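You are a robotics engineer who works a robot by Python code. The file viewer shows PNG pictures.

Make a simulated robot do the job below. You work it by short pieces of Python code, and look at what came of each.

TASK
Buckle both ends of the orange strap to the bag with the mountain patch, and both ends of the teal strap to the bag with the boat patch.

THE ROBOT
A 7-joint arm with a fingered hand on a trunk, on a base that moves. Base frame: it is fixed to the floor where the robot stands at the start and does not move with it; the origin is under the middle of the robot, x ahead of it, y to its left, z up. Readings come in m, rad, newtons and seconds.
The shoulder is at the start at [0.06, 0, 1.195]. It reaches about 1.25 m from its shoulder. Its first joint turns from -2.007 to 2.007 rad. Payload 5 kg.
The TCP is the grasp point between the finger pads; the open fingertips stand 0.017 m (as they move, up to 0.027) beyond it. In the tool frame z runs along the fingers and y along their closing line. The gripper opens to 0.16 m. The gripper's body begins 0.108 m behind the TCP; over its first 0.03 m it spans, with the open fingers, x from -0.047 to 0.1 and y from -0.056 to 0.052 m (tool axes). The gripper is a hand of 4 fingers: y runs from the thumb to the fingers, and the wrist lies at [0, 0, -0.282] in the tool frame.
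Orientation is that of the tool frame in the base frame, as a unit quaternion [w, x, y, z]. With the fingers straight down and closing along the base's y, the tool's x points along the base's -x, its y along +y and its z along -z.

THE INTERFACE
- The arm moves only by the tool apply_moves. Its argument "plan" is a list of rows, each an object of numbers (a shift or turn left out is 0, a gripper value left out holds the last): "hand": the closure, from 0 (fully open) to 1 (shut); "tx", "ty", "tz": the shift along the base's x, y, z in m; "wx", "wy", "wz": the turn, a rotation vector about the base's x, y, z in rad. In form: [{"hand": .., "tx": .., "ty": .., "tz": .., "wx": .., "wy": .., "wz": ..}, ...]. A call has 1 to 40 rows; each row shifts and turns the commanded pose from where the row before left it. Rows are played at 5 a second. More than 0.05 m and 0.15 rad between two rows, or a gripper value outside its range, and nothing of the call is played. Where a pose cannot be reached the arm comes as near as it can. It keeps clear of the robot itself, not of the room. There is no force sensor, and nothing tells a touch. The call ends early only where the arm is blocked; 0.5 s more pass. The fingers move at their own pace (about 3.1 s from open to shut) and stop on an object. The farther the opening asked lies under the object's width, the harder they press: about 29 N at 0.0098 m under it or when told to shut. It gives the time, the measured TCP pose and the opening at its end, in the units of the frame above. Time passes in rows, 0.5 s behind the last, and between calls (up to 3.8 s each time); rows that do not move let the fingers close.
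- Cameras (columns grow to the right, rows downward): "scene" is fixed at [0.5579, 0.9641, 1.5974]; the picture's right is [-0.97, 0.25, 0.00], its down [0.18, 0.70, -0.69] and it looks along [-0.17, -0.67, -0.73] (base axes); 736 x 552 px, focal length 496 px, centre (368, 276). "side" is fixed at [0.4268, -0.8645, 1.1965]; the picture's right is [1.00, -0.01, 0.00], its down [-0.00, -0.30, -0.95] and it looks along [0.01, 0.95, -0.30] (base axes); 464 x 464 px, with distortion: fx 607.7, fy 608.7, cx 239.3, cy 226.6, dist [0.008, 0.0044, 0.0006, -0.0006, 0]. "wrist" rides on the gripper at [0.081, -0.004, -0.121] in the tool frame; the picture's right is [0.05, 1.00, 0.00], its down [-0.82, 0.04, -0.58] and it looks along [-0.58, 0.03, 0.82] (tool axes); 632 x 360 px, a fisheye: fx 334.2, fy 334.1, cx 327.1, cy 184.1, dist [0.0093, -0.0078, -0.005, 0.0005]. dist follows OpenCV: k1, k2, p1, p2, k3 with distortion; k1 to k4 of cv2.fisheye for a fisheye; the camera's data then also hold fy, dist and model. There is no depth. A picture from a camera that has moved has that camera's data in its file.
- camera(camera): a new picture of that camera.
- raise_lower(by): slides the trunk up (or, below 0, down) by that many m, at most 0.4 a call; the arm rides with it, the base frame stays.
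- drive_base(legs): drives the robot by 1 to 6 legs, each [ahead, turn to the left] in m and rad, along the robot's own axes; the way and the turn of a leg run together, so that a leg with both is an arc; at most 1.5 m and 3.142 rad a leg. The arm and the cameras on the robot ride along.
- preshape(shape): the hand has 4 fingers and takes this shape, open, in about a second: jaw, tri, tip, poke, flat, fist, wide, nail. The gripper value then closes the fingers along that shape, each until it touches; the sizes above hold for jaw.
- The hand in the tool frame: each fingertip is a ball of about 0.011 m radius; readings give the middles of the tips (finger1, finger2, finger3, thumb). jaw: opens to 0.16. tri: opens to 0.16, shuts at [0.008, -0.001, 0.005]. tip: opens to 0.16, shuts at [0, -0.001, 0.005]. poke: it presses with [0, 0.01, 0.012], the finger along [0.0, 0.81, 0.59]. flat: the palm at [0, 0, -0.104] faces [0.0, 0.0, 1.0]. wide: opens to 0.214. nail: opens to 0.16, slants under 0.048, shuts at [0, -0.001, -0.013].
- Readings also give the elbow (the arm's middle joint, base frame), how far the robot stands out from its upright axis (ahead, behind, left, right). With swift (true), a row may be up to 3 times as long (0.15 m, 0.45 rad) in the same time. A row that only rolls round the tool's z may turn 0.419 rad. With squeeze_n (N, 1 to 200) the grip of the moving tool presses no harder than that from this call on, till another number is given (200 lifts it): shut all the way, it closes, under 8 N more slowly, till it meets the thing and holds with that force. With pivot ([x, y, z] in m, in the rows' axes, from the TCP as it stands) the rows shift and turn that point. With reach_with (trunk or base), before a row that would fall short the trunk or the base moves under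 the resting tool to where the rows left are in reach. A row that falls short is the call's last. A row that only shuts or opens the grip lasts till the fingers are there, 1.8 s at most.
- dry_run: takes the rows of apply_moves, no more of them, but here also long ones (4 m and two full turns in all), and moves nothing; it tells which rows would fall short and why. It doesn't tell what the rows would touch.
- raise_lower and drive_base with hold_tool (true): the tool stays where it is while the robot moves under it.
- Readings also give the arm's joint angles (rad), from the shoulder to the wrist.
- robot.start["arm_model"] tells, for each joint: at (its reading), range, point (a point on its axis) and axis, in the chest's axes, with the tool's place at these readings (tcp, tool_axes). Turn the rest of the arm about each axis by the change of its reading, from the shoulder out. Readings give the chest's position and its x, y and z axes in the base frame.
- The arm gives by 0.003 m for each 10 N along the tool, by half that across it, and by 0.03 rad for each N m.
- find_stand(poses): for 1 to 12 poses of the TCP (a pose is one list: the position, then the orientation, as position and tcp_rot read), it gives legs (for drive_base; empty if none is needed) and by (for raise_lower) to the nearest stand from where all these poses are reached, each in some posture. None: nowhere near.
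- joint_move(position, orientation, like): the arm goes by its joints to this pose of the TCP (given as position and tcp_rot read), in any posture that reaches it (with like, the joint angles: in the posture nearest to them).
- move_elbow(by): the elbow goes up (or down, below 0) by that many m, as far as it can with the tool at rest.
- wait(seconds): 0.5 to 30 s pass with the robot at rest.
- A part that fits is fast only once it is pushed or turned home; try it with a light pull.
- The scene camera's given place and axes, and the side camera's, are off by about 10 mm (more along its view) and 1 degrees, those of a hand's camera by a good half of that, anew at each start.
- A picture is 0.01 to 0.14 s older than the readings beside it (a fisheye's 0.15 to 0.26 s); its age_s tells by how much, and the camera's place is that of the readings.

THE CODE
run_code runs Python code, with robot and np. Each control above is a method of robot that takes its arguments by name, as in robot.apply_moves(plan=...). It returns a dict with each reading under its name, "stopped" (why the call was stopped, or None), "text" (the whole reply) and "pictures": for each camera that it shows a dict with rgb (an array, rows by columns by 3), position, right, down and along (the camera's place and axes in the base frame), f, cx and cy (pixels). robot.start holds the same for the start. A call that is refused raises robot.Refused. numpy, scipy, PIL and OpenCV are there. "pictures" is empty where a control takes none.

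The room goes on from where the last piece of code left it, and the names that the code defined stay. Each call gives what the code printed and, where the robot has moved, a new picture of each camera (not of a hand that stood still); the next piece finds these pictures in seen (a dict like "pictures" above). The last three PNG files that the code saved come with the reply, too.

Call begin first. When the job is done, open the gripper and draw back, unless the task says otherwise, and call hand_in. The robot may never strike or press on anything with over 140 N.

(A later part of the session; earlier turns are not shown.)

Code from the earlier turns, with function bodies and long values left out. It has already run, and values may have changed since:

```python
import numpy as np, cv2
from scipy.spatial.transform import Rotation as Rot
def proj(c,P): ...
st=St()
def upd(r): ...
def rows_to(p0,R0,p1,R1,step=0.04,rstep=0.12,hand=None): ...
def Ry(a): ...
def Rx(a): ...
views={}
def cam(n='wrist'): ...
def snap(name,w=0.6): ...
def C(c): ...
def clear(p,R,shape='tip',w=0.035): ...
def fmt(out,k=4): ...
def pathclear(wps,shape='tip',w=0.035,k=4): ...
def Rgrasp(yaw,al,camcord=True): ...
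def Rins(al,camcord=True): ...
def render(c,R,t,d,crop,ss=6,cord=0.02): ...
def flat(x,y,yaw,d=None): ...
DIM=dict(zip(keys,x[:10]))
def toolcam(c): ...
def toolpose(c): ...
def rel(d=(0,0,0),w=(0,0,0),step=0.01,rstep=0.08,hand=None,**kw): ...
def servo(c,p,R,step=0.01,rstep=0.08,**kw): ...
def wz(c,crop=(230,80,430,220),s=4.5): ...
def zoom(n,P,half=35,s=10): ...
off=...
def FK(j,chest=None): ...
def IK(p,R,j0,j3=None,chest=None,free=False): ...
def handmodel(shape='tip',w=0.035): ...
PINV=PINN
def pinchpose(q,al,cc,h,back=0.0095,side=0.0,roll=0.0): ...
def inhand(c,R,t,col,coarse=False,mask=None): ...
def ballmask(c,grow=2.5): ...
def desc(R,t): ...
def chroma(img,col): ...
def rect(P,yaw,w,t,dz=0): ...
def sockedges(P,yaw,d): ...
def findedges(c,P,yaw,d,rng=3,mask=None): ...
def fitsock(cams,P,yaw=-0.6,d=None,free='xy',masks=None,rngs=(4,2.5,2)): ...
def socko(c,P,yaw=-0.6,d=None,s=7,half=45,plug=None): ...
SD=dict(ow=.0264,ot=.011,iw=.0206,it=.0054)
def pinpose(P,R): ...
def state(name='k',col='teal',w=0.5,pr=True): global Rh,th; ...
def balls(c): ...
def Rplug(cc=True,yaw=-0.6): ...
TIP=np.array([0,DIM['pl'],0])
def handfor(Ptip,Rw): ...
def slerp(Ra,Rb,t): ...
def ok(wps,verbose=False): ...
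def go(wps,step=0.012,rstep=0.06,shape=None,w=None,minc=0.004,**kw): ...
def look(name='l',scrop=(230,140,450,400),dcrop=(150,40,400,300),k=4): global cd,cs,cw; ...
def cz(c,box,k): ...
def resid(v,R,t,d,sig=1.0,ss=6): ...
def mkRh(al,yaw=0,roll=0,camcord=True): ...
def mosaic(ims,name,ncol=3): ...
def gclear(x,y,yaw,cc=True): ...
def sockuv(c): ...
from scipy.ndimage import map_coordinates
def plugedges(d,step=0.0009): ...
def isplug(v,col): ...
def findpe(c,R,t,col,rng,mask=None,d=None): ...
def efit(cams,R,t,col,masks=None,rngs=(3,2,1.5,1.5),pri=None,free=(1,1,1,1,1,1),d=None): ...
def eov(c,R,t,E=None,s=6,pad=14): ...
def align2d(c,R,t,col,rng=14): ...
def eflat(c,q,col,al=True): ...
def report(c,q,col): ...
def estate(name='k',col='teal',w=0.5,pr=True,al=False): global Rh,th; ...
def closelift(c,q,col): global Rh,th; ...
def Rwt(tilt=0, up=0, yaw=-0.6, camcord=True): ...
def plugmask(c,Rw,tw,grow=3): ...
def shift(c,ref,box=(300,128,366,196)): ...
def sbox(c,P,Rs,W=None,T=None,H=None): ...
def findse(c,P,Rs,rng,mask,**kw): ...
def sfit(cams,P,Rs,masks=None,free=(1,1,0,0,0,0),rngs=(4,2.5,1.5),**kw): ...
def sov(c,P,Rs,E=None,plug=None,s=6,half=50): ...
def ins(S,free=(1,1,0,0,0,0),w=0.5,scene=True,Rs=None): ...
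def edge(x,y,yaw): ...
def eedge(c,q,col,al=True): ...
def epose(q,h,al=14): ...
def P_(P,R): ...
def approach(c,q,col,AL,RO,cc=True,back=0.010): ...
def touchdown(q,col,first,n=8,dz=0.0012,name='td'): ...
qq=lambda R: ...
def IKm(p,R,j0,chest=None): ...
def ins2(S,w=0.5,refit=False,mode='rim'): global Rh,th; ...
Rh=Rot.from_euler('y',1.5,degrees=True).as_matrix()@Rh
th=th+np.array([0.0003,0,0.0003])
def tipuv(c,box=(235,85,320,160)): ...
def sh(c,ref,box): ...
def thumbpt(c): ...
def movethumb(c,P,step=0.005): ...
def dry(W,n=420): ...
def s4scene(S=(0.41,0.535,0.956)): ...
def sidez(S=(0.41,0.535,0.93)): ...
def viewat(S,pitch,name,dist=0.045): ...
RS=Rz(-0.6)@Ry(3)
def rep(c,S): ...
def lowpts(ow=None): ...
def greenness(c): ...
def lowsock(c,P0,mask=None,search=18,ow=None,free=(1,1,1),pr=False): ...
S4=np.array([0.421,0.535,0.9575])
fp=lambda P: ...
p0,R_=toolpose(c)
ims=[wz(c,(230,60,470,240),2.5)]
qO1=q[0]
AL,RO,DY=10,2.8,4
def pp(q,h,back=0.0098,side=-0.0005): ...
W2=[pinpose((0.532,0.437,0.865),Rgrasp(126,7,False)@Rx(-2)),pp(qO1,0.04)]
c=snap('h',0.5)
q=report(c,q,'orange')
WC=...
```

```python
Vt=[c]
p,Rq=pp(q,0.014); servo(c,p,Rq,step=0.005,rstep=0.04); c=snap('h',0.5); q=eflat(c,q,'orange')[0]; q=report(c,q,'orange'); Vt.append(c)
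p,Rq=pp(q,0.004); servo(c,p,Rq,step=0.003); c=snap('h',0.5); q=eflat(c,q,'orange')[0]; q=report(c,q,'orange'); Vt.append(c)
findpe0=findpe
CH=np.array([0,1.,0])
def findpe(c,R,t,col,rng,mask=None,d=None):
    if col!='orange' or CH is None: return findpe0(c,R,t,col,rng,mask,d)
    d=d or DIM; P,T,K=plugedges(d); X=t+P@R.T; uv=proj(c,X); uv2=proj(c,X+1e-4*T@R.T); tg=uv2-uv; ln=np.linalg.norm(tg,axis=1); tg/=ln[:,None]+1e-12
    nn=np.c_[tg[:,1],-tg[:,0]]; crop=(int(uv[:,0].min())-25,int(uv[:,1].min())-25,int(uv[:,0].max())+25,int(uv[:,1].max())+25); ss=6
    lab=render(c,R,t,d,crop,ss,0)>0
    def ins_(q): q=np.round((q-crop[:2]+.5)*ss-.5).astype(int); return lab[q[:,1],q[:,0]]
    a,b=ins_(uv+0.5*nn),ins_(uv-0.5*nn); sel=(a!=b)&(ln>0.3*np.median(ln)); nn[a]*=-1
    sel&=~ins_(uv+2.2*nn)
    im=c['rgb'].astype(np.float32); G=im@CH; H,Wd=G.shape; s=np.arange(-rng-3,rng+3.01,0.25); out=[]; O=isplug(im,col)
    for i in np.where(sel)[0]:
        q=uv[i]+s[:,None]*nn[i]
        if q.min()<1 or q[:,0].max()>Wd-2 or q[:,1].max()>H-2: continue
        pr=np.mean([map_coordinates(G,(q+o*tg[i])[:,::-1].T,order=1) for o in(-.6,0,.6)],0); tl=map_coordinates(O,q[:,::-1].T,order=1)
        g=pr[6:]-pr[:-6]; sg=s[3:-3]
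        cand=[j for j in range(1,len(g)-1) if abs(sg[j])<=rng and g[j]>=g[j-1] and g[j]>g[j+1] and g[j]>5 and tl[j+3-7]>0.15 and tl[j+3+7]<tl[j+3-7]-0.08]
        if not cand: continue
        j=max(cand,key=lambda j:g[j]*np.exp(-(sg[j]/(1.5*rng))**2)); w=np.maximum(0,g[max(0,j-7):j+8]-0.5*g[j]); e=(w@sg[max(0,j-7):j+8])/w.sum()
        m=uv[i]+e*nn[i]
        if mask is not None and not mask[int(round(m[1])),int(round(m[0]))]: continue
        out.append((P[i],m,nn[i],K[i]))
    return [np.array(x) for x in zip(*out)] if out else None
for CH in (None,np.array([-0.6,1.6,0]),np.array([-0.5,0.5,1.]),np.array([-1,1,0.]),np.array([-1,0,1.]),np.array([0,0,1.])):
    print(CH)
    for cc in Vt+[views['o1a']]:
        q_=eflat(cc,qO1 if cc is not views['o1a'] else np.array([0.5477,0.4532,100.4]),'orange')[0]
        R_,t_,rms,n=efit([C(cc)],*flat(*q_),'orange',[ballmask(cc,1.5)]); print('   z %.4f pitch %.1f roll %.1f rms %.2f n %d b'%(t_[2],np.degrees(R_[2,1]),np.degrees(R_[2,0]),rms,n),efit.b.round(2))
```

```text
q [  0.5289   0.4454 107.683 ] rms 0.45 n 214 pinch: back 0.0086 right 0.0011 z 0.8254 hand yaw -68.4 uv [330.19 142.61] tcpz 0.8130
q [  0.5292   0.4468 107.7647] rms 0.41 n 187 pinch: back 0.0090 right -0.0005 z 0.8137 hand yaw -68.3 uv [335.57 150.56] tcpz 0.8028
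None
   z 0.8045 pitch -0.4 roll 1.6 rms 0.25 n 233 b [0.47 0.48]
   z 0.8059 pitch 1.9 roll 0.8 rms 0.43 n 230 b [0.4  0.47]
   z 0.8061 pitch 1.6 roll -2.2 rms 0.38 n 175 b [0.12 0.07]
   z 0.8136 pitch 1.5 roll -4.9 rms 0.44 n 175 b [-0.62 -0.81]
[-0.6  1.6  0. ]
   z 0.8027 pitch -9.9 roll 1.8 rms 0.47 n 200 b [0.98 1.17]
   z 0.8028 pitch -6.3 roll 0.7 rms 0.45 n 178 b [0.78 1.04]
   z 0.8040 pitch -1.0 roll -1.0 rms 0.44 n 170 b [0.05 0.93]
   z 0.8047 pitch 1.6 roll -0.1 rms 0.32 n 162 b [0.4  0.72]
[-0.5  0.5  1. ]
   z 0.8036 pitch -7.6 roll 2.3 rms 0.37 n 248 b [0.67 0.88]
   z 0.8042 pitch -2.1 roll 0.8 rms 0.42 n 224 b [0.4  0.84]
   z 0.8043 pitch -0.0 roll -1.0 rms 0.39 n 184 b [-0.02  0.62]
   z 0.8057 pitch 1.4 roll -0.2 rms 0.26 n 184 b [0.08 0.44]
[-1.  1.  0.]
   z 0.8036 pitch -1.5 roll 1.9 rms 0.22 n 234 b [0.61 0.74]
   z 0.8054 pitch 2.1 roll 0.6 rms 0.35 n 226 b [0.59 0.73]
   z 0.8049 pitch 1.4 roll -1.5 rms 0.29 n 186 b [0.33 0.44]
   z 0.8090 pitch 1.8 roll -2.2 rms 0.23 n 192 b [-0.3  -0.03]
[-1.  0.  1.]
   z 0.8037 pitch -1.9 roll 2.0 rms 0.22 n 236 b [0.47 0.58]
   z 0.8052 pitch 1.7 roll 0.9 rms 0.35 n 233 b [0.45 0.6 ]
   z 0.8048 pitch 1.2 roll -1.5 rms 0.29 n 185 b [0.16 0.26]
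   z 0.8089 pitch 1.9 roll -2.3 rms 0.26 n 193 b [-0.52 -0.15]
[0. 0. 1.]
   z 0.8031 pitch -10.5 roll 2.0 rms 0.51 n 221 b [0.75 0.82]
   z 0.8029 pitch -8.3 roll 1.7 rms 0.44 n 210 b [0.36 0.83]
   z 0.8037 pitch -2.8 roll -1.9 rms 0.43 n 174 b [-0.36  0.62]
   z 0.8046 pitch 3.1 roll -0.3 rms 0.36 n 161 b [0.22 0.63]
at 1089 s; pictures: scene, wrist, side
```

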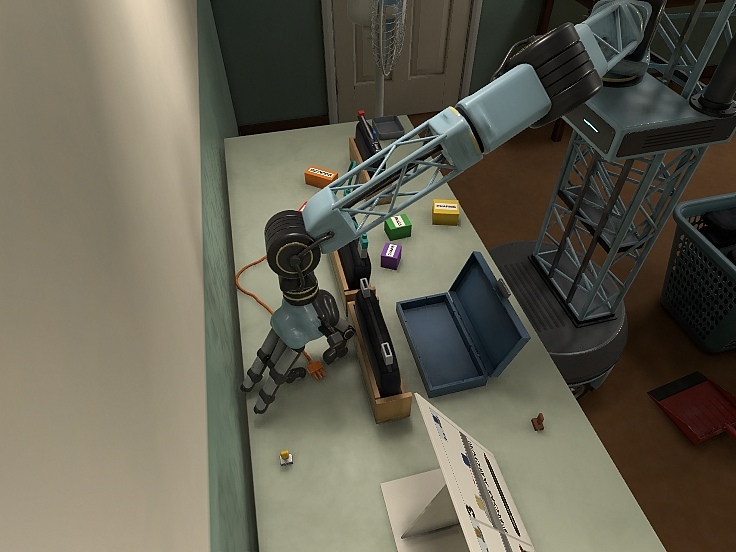

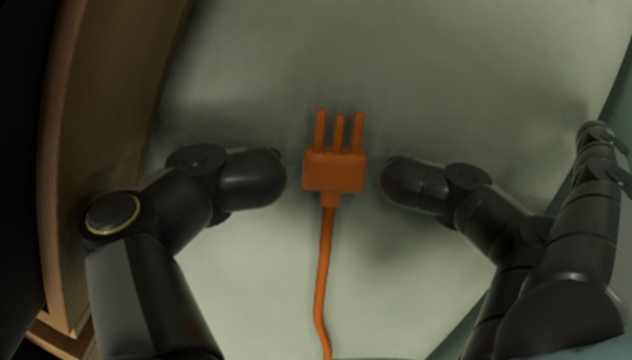

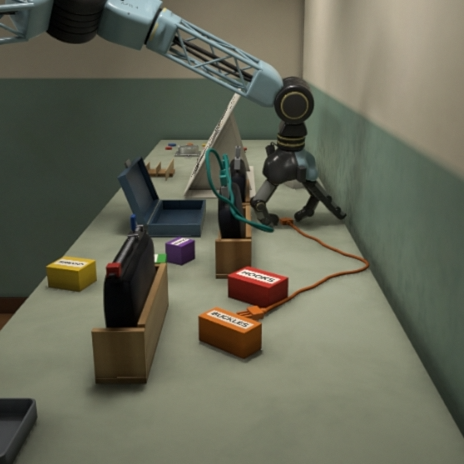

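```python
CH=np.array([-1,0.6,0.4]); BB=np.array([[0,0,-1],[1,0,0],[0,-1,0.]])
def sockmask(c,P,grow=2):
    X=P+np.array([[x,y,z] for x in (-.0055,.0055) for y in (-.0132,.0132) for z in (0,-0.021)])@RS.T
    m=np.zeros(c['rgb'].shape[:2],np.uint8); cv2.fillConvexPoly(m,cv2.convexHull(np.round(proj(C(c),X)).astype(np.int32)),1)
    return cv2.dilate(m,np.ones((2*grow+1,2*grow+1),np.uint8))==0
def low(S,w=0.5,free=(1,1,1,1,1,1),al=True,pics=True,c=None):
    global Rh,th
    c=c or snap('i',w); tc=toolcam(c); p0,R_=toolpose(c)
    P=lowsock(c,S,plugmask(c,R_@Rh,p0+R_@th,2))
    if free:
        t0=align2d(tc,Rh,th,'orange',rng=10)[0] if al else th
        Rh,th,rms,n=efit([tc],Rh,t0,'orange',[ballmask(c,1.5)&sockmask(c,P)],free=free,rngs=(3,2,1.5,1.5) if al else (2,1.5)); print('  ',desc(Rh,th),'rms %.2f n %d'%(rms,n),efit.b.round(2),'w',st.r['gripper_width'])
    Rw=R_@Rh; tw=p0+R_@th; P=lowsock(c,P,plugmask(c,Rw,tw,2),search=0); tip=tw+Rw@TIP
    low.d=RS.T@(tip-P); low.e=np.degrees(Rot.from_matrix(Rw@(RS@BB).T).as_rotvec()); low.P=P; low.tip=tip; low.c=c
    print('sock',(P-p0+c['tp']).round(4),lowsock.n,'%.2f'%lowsock.res,'| tip-sock mm',(low.d*1e3).round(1),'rot err',low.e.round(1),'hand al %.1f'%np.degrees(np.arcsin(-R_[2,2])),'tcp',c['tp'],'w',st.r['gripper_width'])
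    if pics:
        u,v=proj(C(c),P)[0].astype(int); crop=(u-55,max(0,v-45),u+55,max(0,v-45)+130); low.raw=wz(c,crop,5)
        im=low.raw.copy(); lab=render(C(c),Rw,tw,DIM,crop,5,0).astype(int); e=np.zeros(lab.shape,bool); e[1:]|=lab[1:]!=lab[:-1]; e[:,1:]|=lab[:,1:]!=lab[:,:-1]; im[e]=(255,255,0)
        for w_,t_ in ((SD['ow'],SD['ot']),(SD['iw'],SD['it'])):
            cv2.polylines(im,[np.round((proj(C(c),P+np.array([[-t_/2,-w_/2,0],[t_/2,-w_/2,0],[t_/2,w_/2,0],[-t_/2,w_/2,0]])@RS.T)-crop[:2]+.5)*5-.5).astype(np.int32)],True,(255,0,0),1)
        low.im=im; s_=cam('side'); low.sd=s_; u,v=proj(C(s_),np.array(S))[0].astype(int); low.side=wz(s_,(u-14,v-22,u+14,v+14),18)
        s_=cam('scene'); low.sc=s_; u,v=proj(C(s_),np.array(S))[0].astype(int); low.scn=wz(s_,(u-16,v-24,u+16,v+14),17)
    return c
def aim(h,almin=5.5,dx=0,dy=0,step=0.004,rot=True):
    c=low.c; p0,R_=toolpose(c); Rw=RS@BB if rot else R_@Rh
    al=np.degrees(np.arcsin(-(Rw@Rh.T)[2,2]))
    if rot and al<almin: Rw=Ry(almin-al)@Rw
    p,R=handfor(low.P+RS@[dx,dy,h],Rw); servo(c,p,R,step=step,rstep=0.04)
q,c=touchdown(q,'orange',0.001,n=4); p0,R_=toolpose(c); print([(p0+R_@(t+off)).round(4) for t in c['tips']],c['tips'])
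```

```text
q [  0.5293   0.4456 107.732 ] rms 0.37 n 192 pinch: back 0.0091 right -0.0008 z 0.8139 hand yaw -68.4 uv [336.37 150.05] tcpz 0.8018
q [  0.5286   0.4471 107.7398] rms 0.37 n 193 pinch: back 0.0092 right -0.0004 z 0.8121 hand yaw -68.4 uv [335.75 151.28] tcpz 0.8005
q [  0.5292   0.4478 107.6775] rms 0.33 n 190 pinch: back 0.0092 right -0.0010 z 0.8127 hand yaw -68.5 uv [337.14 150.88] tcpz 0.8000
q [  0.5292   0.4478 107.691 ] rms 0.34 n 189 pinch: back 0.0092 right -0.0012 z 0.8127 hand yaw -68.5 uv [337.61 150.82] tcpz 0.8000
q [  0.5287   0.4467 107.7124] rms 0.35 n 196 pinch: back 0.0093 right -0.0006 z 0.8127 hand yaw -68.5 uv [336.23 150.65] tcpz 0.8000
[array([0.6363, 0.5086, 0.8252]), array([0.5595, 0.4489, 0.8133]), array([0.6561, 0.4539, 0.8128]), array([0.5016, 0.4264, 0.8124])] [[ 0.0291  0.1233 -0.0147]
 [ 0.0001  0.0297 -0.012 ]
 [-0.0303  0.1216 -0.0126]
 [ 0.0002 -0.0324 -0.014 ]]
at 1094 s; pictures: scene, wrist, side
```

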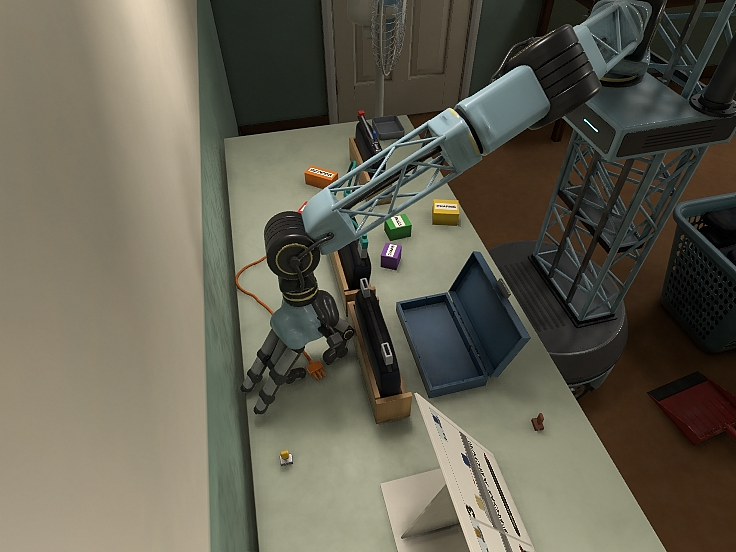

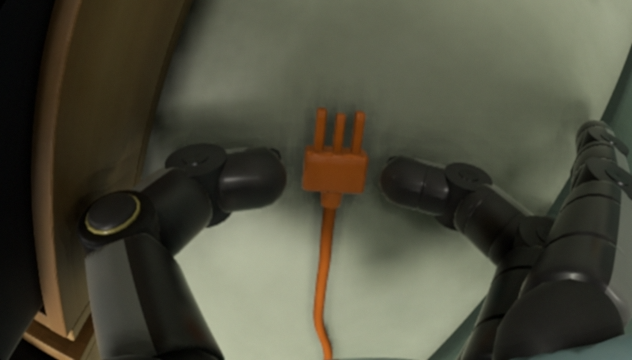

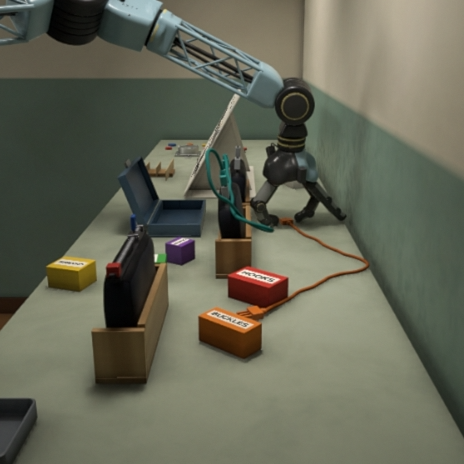

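```python
closelift(c,q,'orange')
if st.r['gripper_width']>0.0172:
    go(WC[:2],step=0.015,rstep=0.09); estate('k','orange',al=True); ims=[estate.im]
    if st.r['gripper_width']>0.015:
        go(WC[2:4]+[pinpose((0.43,0.535,1.005),Rins(8,False))],step=0.015,rstep=0.09); estate('k','orange',al=True); ims.append(estate.im)
        low(S4); ims+=[low.im,low.side]
    mosaic(ims,'n.png',4)
```

```text
alpha 8.2  yaw 3.1 roll -0.6  pinch in plug frame[ 0.0024 -0.0092  0.0068] rms 0.32 n 200 w 0.0223 | tip [0.5228 0.4622 0.8058] axis [-0.309  0.951  0.031]
alpha 8.1  yaw 3.0 roll -0.2  pinch in plug frame[ 0.0022 -0.0093  0.0076] rms 0.38 n 205 w 0.0222 | tip [0.5217 0.4611 0.8144] axis [-0.312  0.95   0.037]
alpha 7.4  yaw 2.8 roll -0.5  pinch in plug frame[ 0.0022 -0.0094  0.0075] rms 0.33 n 200 w 0.021 | tip [0.5214 0.4623 0.8143] axis [-0.317  0.947  0.048]
alpha 7.3  yaw 2.1 roll -0.4  pinch in plug frame[ 0.0021 -0.0093  0.0071] rms 0.31 n 195 w 0.0198 | tip [0.521  0.4616 0.8147] axis [-0.329  0.943  0.047]
[[0.0294, 0.0953, 0.0055], [-0.0003, 0.0184, -0.0128], [-0.0302, 0.1009, 0.0023], [0.0002, -0.026, -0.0144]]
alpha 2.0  yaw 2.7 roll 0.5  pinch in plug frame[ 0.0025 -0.009   0.0082] rms 0.26 n 186 w 0.0197 | tip [0.5177 0.4648 0.9125] axis [-0.639  0.712 -0.292]
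alpha -6.9  yaw -0.4 roll -5.2  pinch in plug frame[ 0.0037 -0.0084  0.0123] rms 0.54 n 176 w 0.0162 | tip [0.4336 0.5297 0.977 ] axis [-0.26  -0.007 -0.966]
   alpha -6.9  yaw -0.6 roll -5.1  pinch in plug frame[ 0.0036 -0.0084  0.0124] rms 0.54 n 170 [0.12 0.32] w 0.0162
sock [0.4173 0.5363 0.956 ] [ 7 21 32] 0.22 | tip-sock mm [17.5 -3.7 21.5] rot err [ 0.2 12.   5.1] hand al 8.1 tcp [0.4423 0.5356 1.0048] w 0.0162
at 1111 s; pictures: scene, wrist, side, m.png, n.png
```

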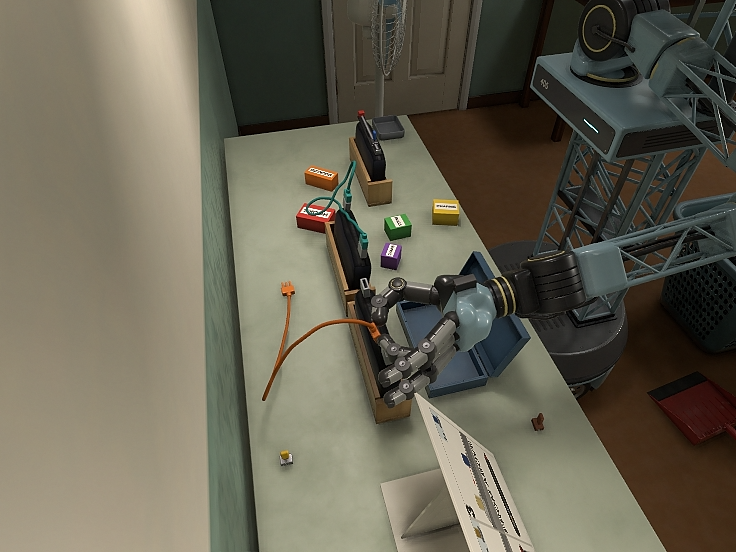

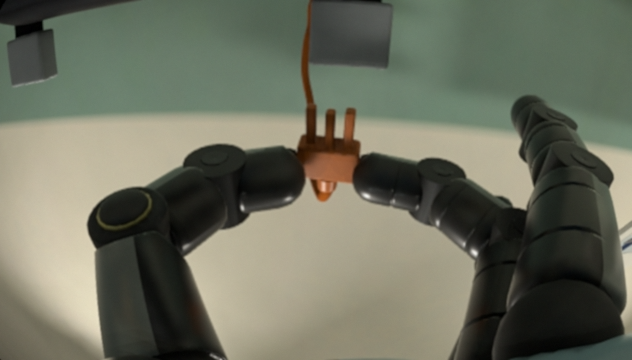

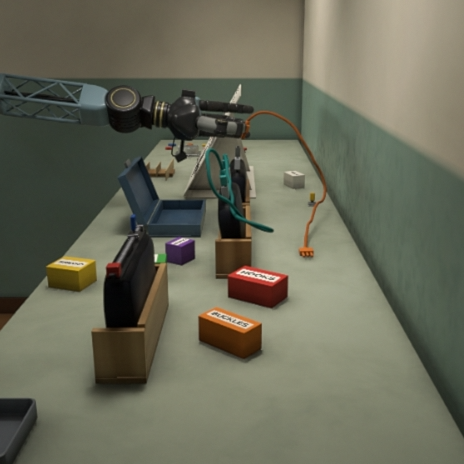

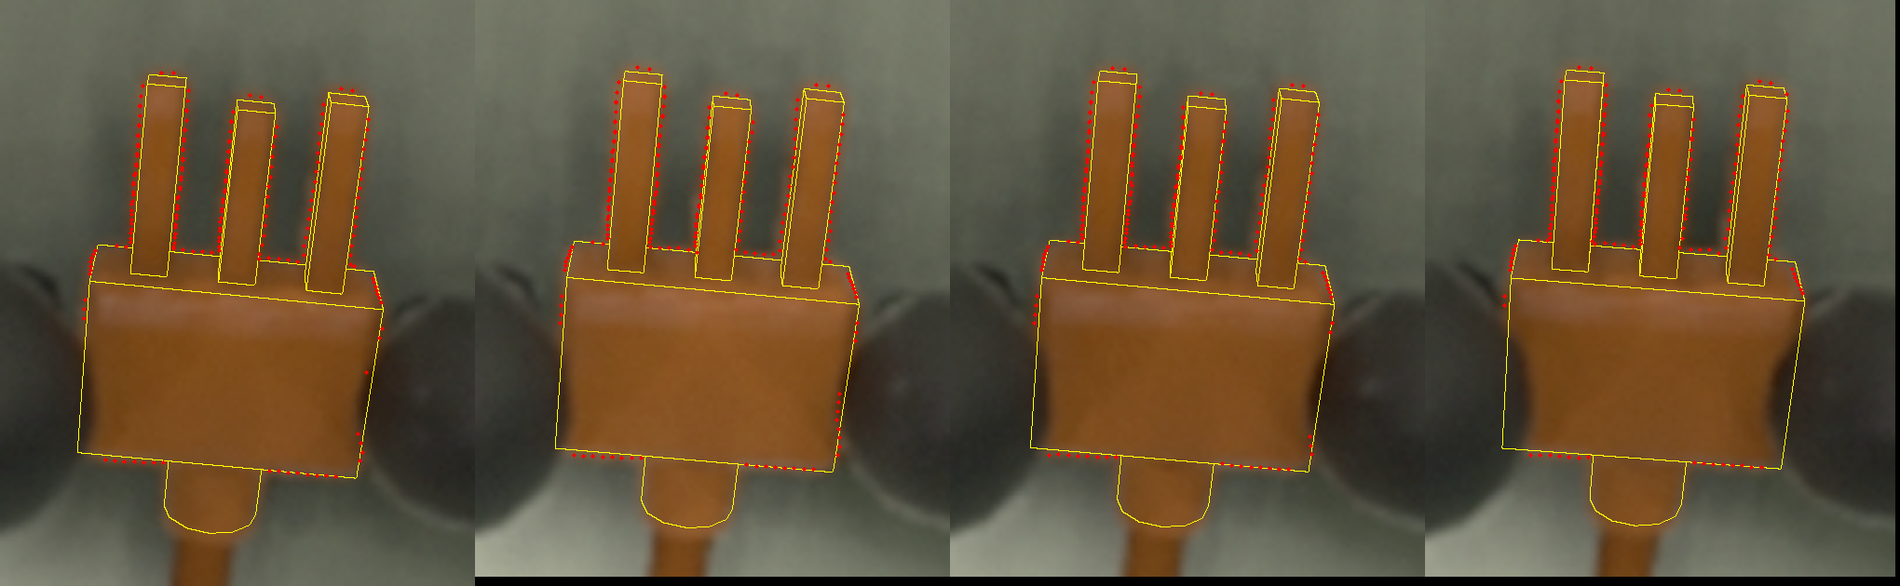

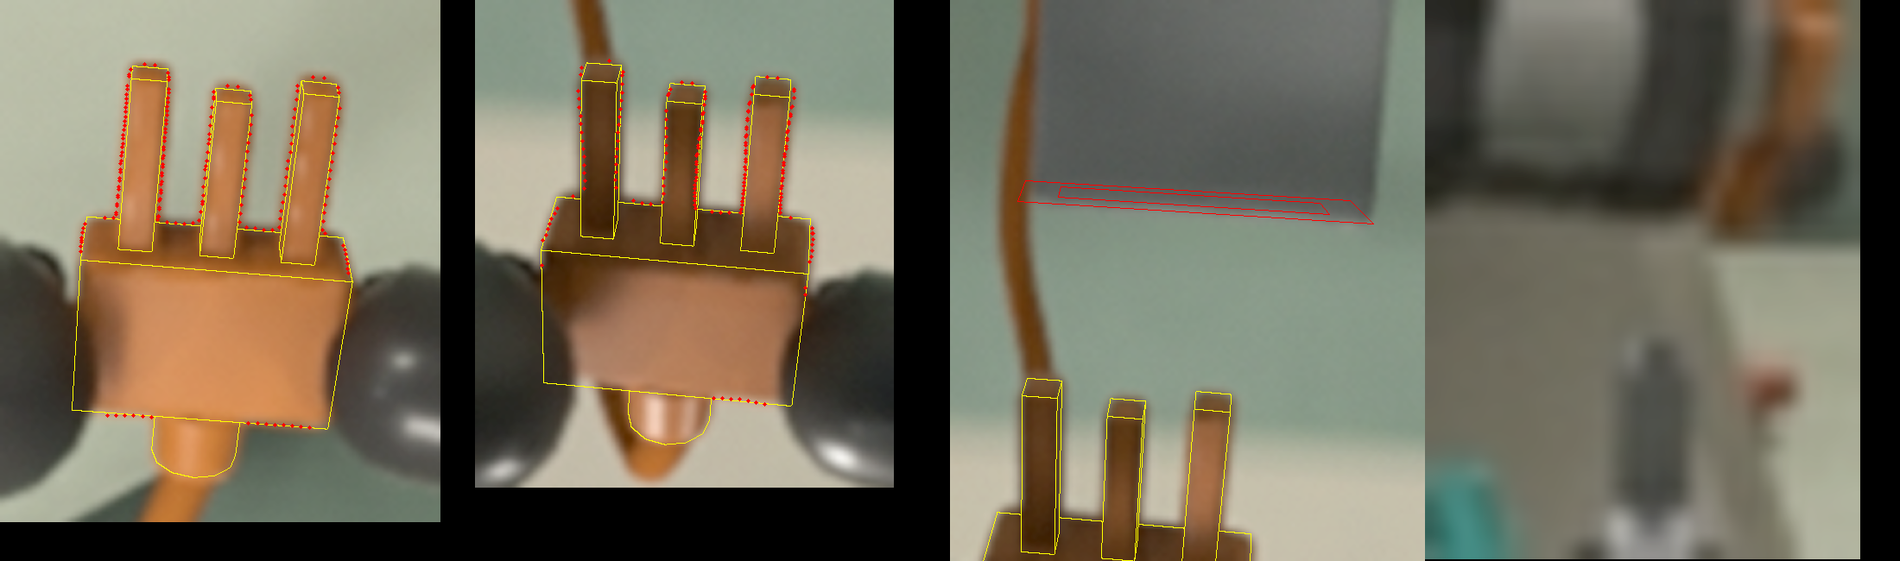

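```python
c=low.c; low.P=S4+toolpose(c)[0]-c['tp']
aim(0.009,almin=3.5,step=0.005); c=low(S4)
mosaic([low.raw,low.im,low.side,wz(low.sd,(90,90,260,200),4)],'m.png',4); print(st.r['joint angles'])
```

```text
alpha -6.8  yaw -0.6 roll -4.7  pinch in plug frame[ 0.0035 -0.0081  0.0127] rms 0.55 n 168 [0.18 0.26] w 0.0162
sock [0.4187 0.5357 0.9565] [12 21 32] 0.54 | tip-sock mm [14.6 -3.9 20.6] rot err [ 0.1 11.3  4.3] hand al 7.6 tcp [0.44   0.5347 1.0044] w 0.0162
[-1.737, 1.754, -1.445, 1.703, -2.171, -0.051, 2.37]
at 1113 s; pictures: scene, wrist, side, m.png
```

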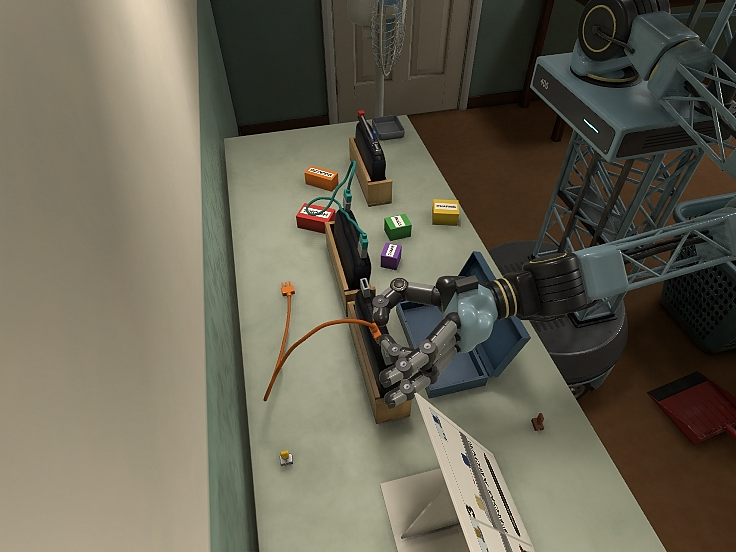

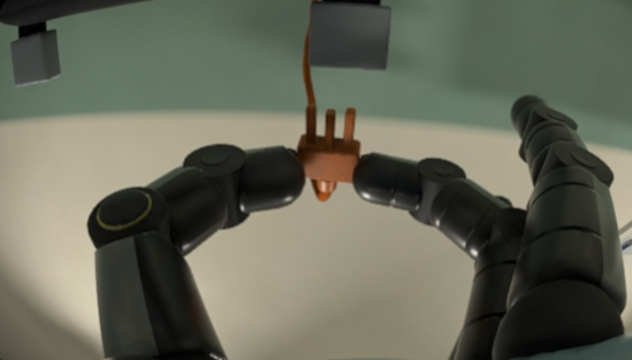

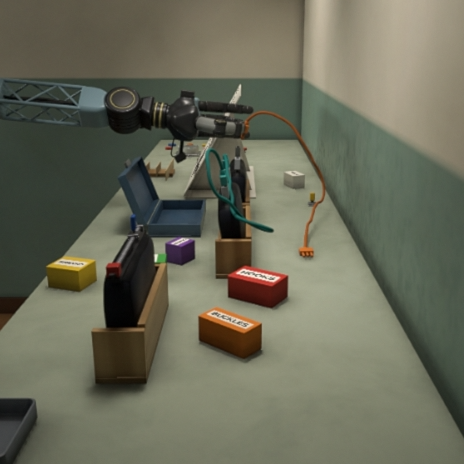

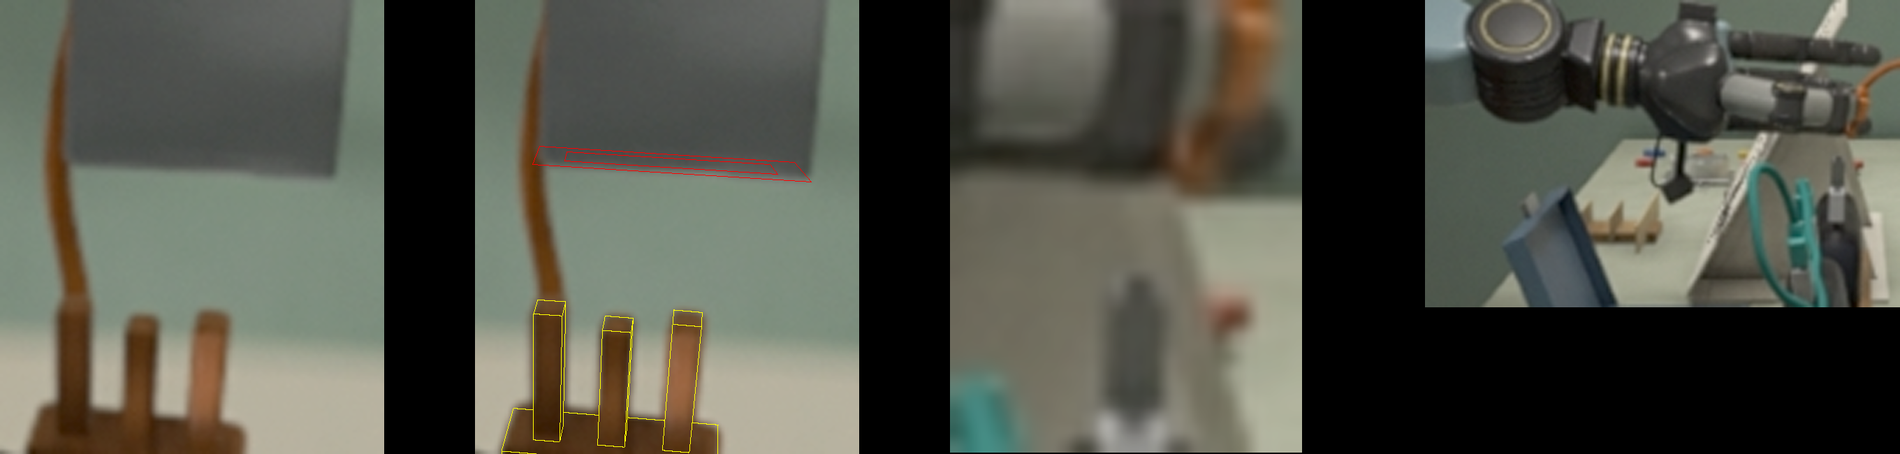

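```python
c=low.c; p0,R_=toolpose(c); Rw=RS@BB; al=np.degrees(np.arcsin(-(Rw@Rh.T)[2,2])); Rw=Ry(3.5-al)@Rw; low.P=S4+p0-c['tp']
p,R=handfor(low.P+RS@[0,0,0.009],Rw); print(al,p-p0,Rot.from_matrix(R@R_.T).as_rotvec())
rows=rows_to(np.zeros(3),np.eye(3),p-p0,R@R_.T,0.005,0.04,None); print(len(rows)); print(robot.dry_run(plan=rows)['text'])
```

```text
-3.7708427150584214 [-0.0146  0.0032 -0.0095] [-0.0068 -0.0711 -0.0752]
4
would fall short: row 1, 2, 3, 4 (row 1: the arm would meet the robot's body; short by 0.004 m and 0.017 rad; another posture of the arm reaches the last pose; with reach_with the robot looks for a place from which the rows are in reach)
fingertips at the last pose, as now bent (base frame): [[0.437, 0.63, 0.965], [0.416, 0.556, 0.996], [0.441, 0.63, 1.025], [0.41, 0.515, 0.996]]
at 1113 s; pictures: scene, wrist, side
```

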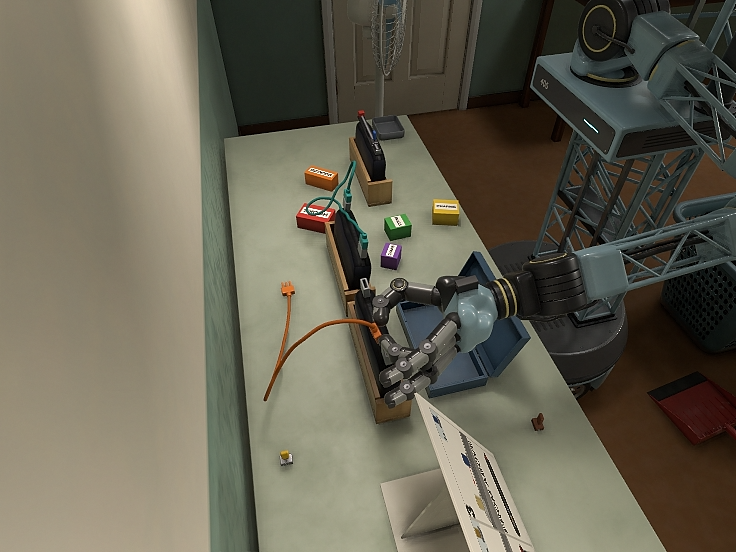

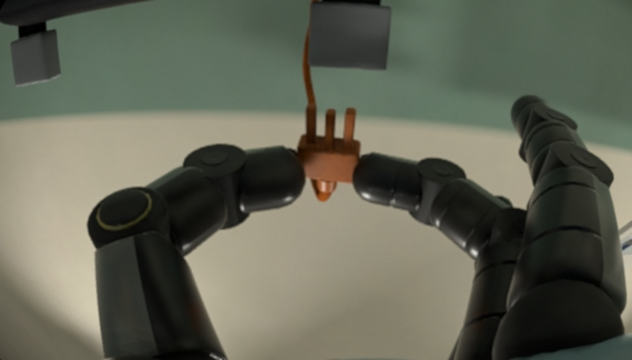

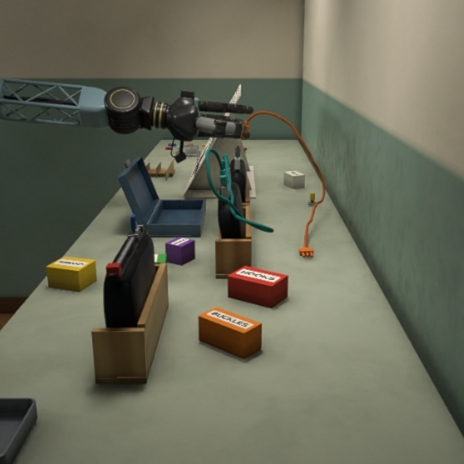

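```python
r=upd(robot.raise_lower(by=-0.12,hold_tool=True)); print(r['text'][:300]); print(r['joint angles'],r['elbow'])
c=low(S4); p0,R_=toolpose(c); Rw=RS@BB; al=np.degrees(np.arcsin(-(Rw@Rh.T)[2,2])); Rw=Ry(3.5-al)@Rw; low.P=S4+p0-c['tp']
p,R=handfor(low.P+RS@[0,0,0.009],Rw); p2,R2=handfor(low.P+RS@[0,0,-0.025],Ry(2)@Rw)
print(dry([(p-p0+c['tp'],R@R_.T@c['tR']),(p2-p0+c['tp'],R2@R_.T@c['tR'])]))
```

```text
time: 1115.2
position: [0.4399, 0.5348, 1.0045]
tcp_rot: [0.658, 0.005, 0.753, -0.008]
gripper_width: 0.0162
shape: nail
fingertips: [[0.0303, 0.0932, 0.0051], [-0.0003, 0.0178, -0.01], [-0.0299, 0.0945, 0.0049], [-0.0002, -0.0238, -0.0133]]
joint angles: [-1.737, 1.518, -1.459, 1.749, -2.429, -0.02
[-1.737, 1.518, -1.459, 1.749, -2.429, -0.021, 2.395] [-0.298, 0.4988, 1.0971]
   alpha -6.9  yaw -0.7 roll -5.0  pinch in plug frame[ 0.0035 -0.0081  0.0127] rms 0.55 n 172 [0.14 0.27] w 0.0162
sock [0.4189 0.5357 0.9565] [12 21 32] 0.54 | tip-sock mm [14.1 -3.9 20.8] rot err [ 0.  11.5  4.6] hand al 7.6 tcp [0.4399 0.5348 1.0046] w 0.0162
every row is in reach
at 1116 s; pictures: scene, wrist, side
```

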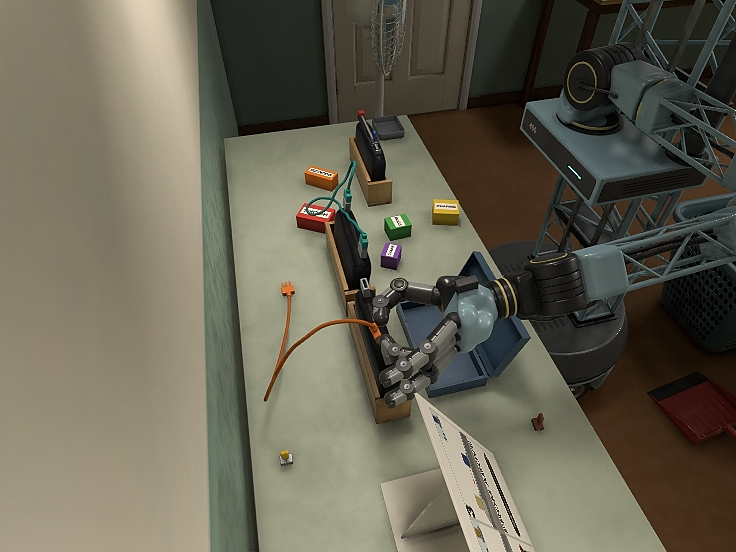

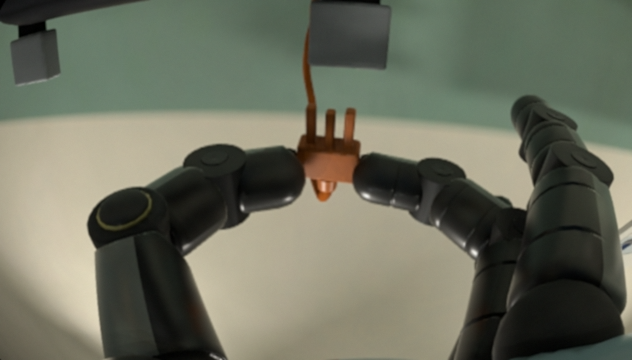

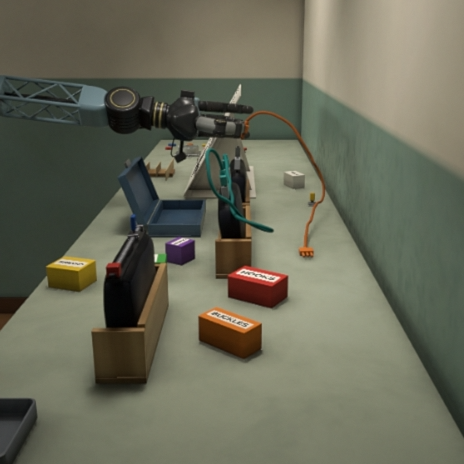

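```python
def play(rows,**kw):
    for i in range(0,len(rows),40):
        r=upd(robot.apply_moves(plan=rows[i:i+40],**kw))
        if r['stopped'] or 'short' in r['text']: print('STOPPED',r['text']); break
    return r
aim(0.009,almin=3.5,step=0.005); c=low(S4)
mosaic([low.raw,low.im,low.side,wz(low.sd,(90,90,260,200),4)],'m.png',4); print(st.r['joint angles'])
```

```text
alpha -7.8  yaw -1.2 roll -6.0  pinch in plug frame[ 0.0036 -0.0079  0.0128] rms 0.60 n 150 [0.19 0.09] w 0.0161
sock [0.4213 0.536  0.957 ] [21 21 28] 0.10 | tip-sock mm [-0.8 -1.7  9.6] rot err [-0.3  8.5  0.9] hand al 3.6 tcp [0.4254 0.5373 0.995 ] w 0.0161
[-1.763, 1.744, -1.635, 1.709, -2.262, -0.229, 2.416]
at 1118 s; pictures: scene, wrist, side, m.png
```

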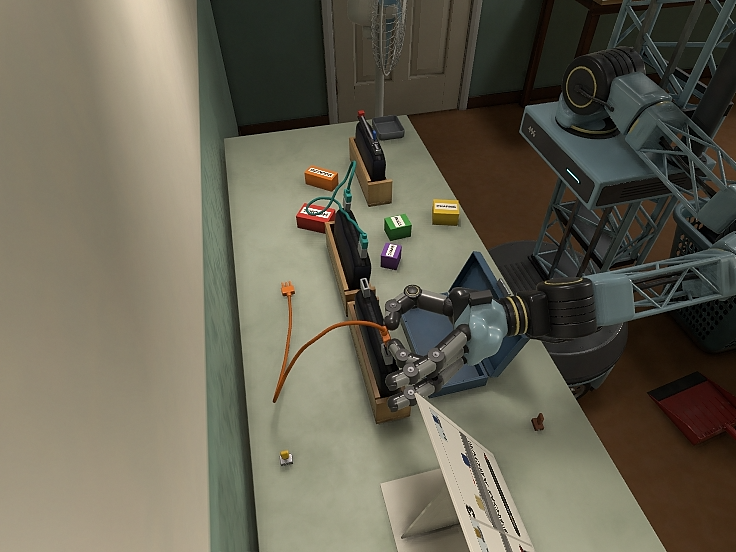

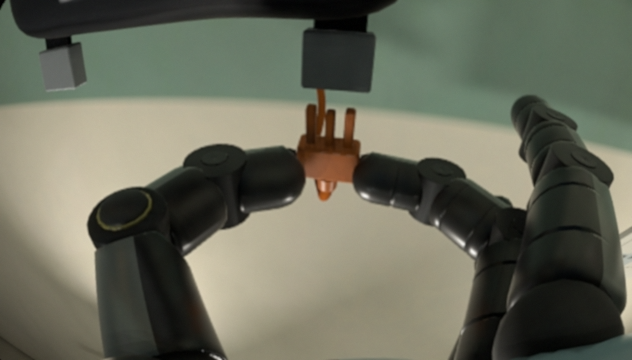

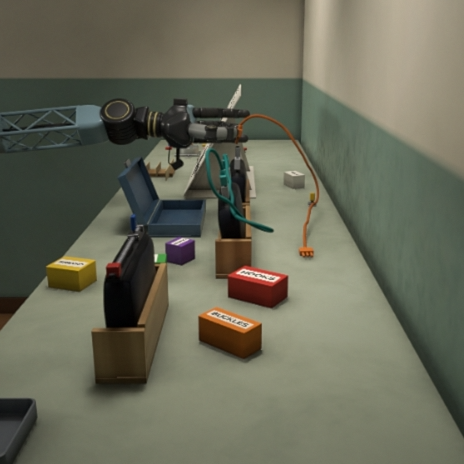

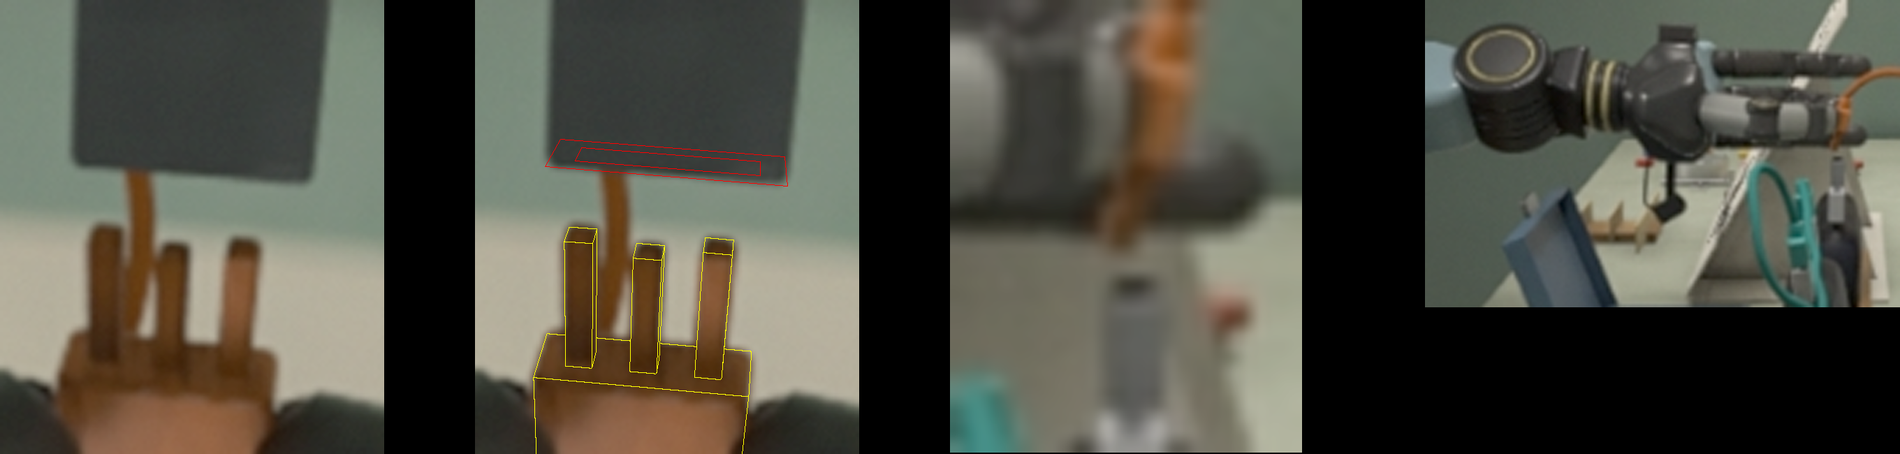

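```python
def sidemeas(S,s_=None,pr=True):
    s_=s_ or cam('side'); im=s_['rgb'].astype(np.float32); u0,v0=proj(C(s_),np.array(S))[0]; u,v=int(round(u0)),int(round(v0))
    k=abs(proj(C(s_),np.array(S)+[0.001,0,0])[0][0]-u0)
    if pr:
        print('proj',round(u0,2),round(v0,2),'px/mm',round(k,3)); np.set_printoptions(linewidth=200)
        print('     ',np.arange(u-7,u+9))
        O=im[...,0]-0.6*im[...,1]-0.4*im[...,2]
        for y in range(v-22,v+1):
            o=O[y,u-7:u+9]; w=np.maximum(0,o-0.35*o.max()); print(y,o.round().astype(int),'%.2f'%((w@np.arange(u-7,u+9))/(w.sum()+1e-9)))
        for y in range(v-3,v+10): print(y,im[y,u-7:u+9].mean(1).round().astype(int))
    return s_
s_=sidemeas(S4,low.sd)
p0,R_=toolpose(c); Rw=R_@Rh; tw=p0+R_@th
print(proj(C(s_),np.array([tw+Rw@[0,y,0] for y in (0.0177,0,-0.0171,-0.0247)]+[low.P])))
```

```text
proj 237.67 147.0 px/mm 0.425
      [231 232 233 234 235 236 237 238 239 240 241 242 243 244 245 246]
125 [ 4  5  5  5  6 10 22 44 64 70 58 33  9 -4 -7 -7] 239.81
126 [ 4  4  5  5  7 14 31 55 74 76 60 34 10 -3 -8 -8] 239.59
127 [ 3  3  5  5  7 18 38 61 76 75 59 32  9 -3 -7 -8] 239.39
128 [ 3  2  4  5  8 19 38 60 76 75 60 32  8 -4 -7 -7] 239.40
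129 [ 2  3  3  4  7 15 30 53 71 76 61 32  8 -4 -7 -8] 239.61
130 [ 2  2  3  5  6 11 23 42 63 71 58 31  7 -5 -8 -7] 239.81
131 [ 1  2  3  4  5  8 19 36 56 63 51 25  4 -6 -7 -8] 239.77
132 [ 2  2  3  4  5  7 18 35 54 57 42 18  1 -5 -7 -7] 239.61
133 [ 1  1  2  3  6  8 19 36 53 54 37 15  0 -4 -4 -5] 239.51
134 [ 1  2  2  3  6  9 21 39 51 50 32 13  2 -1 -1 -3] 239.31
135 [ 1  1  2  3  6 11 25 41 50 44 27 11  3  1  1  0] 239.08
136 [ 1  2  3  4  8 16 28 40 44 35 21  8  3  2  2  2] 238.78
137 [ 2  2  2  4 10 19 28 34 32 24 13  5  3  3  3  3] 238.25
138 [ 1  1  2  5 13 23 28 27 21 13  8  4  3  3  3  2] 237.44
139 [ 1  1  2  7 17 26 29 24 15  8  5  4  4  3  3  2] 236.90
140 [ 1  2  5 11 21 30 29 21 12  6  4  4  3  2  2  3] 236.51
141 [ 2  3  7 15 24 31 27 19 10  6  5  4  4  4  3  4] 236.16
142 [ 4  5  8 15 24 27 24 16 10  7  7  5  4  4  4  4] 236.04
143 [ 6  7  9 14 19 22 18 13 10  9  8  7  6  5  6  5] 236.14
144 [ 7  9 10 12 14 15 13 11  9  9  9  8  7  6  7  8] 237.14
145 [ 8  9  9 10 10  9  8  8  9  9  9  9  9 10 10  9] 238.67
146 [ 9  9  9  8  7  6  5  5  7  9 10 12 16 20 20 16] 242.74
147 [ 9 10  9  7  6  4  3  4  5  7 10 17 27 36 35 25] 244.33
144 [ 79  79  80  82  77  73  77  86  87  85  84 104 131 135 135 134]
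145 [ 80  80  81  82  81  78  82  84  84  85  80  96 129 135 136 135]
146 [ 79  80  80  82  71  45  36  44  67  81  81  91 118 131 133 131]
147 [ 81  80  81  82  68  53  49  58  72  82  83  88 104 117 119 122]
148 [81 83 82 82 71 72 74 77 77 79 84 84 87 83 75 84]
149 [81 82 83 82 70 67 69 70 71 76 84 83 81 60 50 74]
150 [ 82  82  83  82  68  65  68  70  71  78  84  84  82  62  87 116]
151 [ 80  82  85  84  69  66  69  69  71  82  84  85  83  74 107 132]
152 [ 83  86  86  85  69  66  68  70  73  89  84  83  82  79  98 131]
153 [ 84  86  87  87  70  63  67  68  71  92  87  82  81  88 119 138]
154 [ 85  87  88  87  71  63  65  67  70  94  92  83  81  87 116 140]
155 [ 86  87  89  86  69  59  63  64  69  98  99  84  83  85 106 142]
156 [ 87  88  90  91  88  71  66  75  84 102 104  87  83  83  96 139]
[[237.0766 142.8749]
 [238.5963 135.4637]
 [240.0744 128.2544]
 [240.7346 125.0346]
 [237.1979 146.8382]]
at 1118 s; pictures: none, as the robot has not moved
```

```python
tipT=th+Rh@TIP; o=toolcam(c)['position']; v=(tipT-o)/np.linalg.norm(tipT-o); tipT=tipT-v*0.0028
Rh2=Rh@Rx(3); 
if (Rh2[2,1]>Rh[2,1]): Rh2=Rh@Rx(-3)
Rh=Rh2; th=tipT-Rh@TIP; print(desc(Rh,th))
low(S4,free=None,c=c,pics=False)
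def sidetip(S,n=3):
    ims=[cam('side') for _ in range(n)]; im=np.mean([x['rgb'] for x in ims],0).astype(np.float32); O=im[...,0]-0.6*im[...,1]-0.4*im[...,2]
    c=low.c; u0,v0=proj(C(ims[0]),low.tip)[0]; us,vs=proj(C(ims[0]),low.P)[0]; u=int(round(u0)); out=[]
    for y in range(int(v0)-5,int(v0)+2):
        o=O[y,u-6:u+7]; w=np.maximum(0,o-0.4*o.max()); out.append('%d:%.2f(%d)'%(y,(w@np.arange(u-6,u+7))/(w.sum()+1e-9),o.max()))
    print('side: model tip %.2f %.2f sock %.2f %.2f |'%(u0,v0,us,vs),' '.join(out))
aim(0.003,dx=0.0010,rot=False,step=0.003); c=low(S4,free=(1,1,0,0,0,1),al=False); sidetip(S4)
mosaic([low.raw,low.im,low.side,wz(low.sd,(90,90,260,200),4)],'m.png',4); print(st.r['joint angles'],st.r['elbow'])
```

```text
alpha -10.8  yaw -1.5 roll -5.9  pinch in plug frame[ 0.0034 -0.0087  0.0118]
sock [0.4213 0.536  0.957 ] [21 21 28] 0.10 | tip-sock mm [-3.4 -1.5  8.6] rot err [-0.3 11.5  0.9] hand al 3.6 tcp [0.4254 0.5373 0.995 ] w 0.0161
   alpha -10.8  yaw -1.3 roll -5.9  pinch in plug frame[ 0.0036 -0.0081  0.0118] rms 0.67 n 133 [0.15 0.04] w 0.0161
sock [0.4212 0.5371 0.9582] [21 21 17] 0.17 | tip-sock mm [1.  0.5 4. ] rot err [-0.3 11.7  0.9] hand al 3.8 tcp [0.4293 0.5405 0.9908] w 0.0161
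side: model tip 237.60 145.49 sock 237.09 147.19 | 140:239.05(30) 141:238.47(31) 142:238.13(34) 143:237.90(34) 144:237.82(31) 145:237.86(24) 146:240.23(19)
[-1.754, 1.758, -1.641, 1.696, -2.255, -0.236, 2.423] [-0.3067, 0.4887, 0.9739]
at 1119 s; pictures: scene, wrist, side, m.png
```

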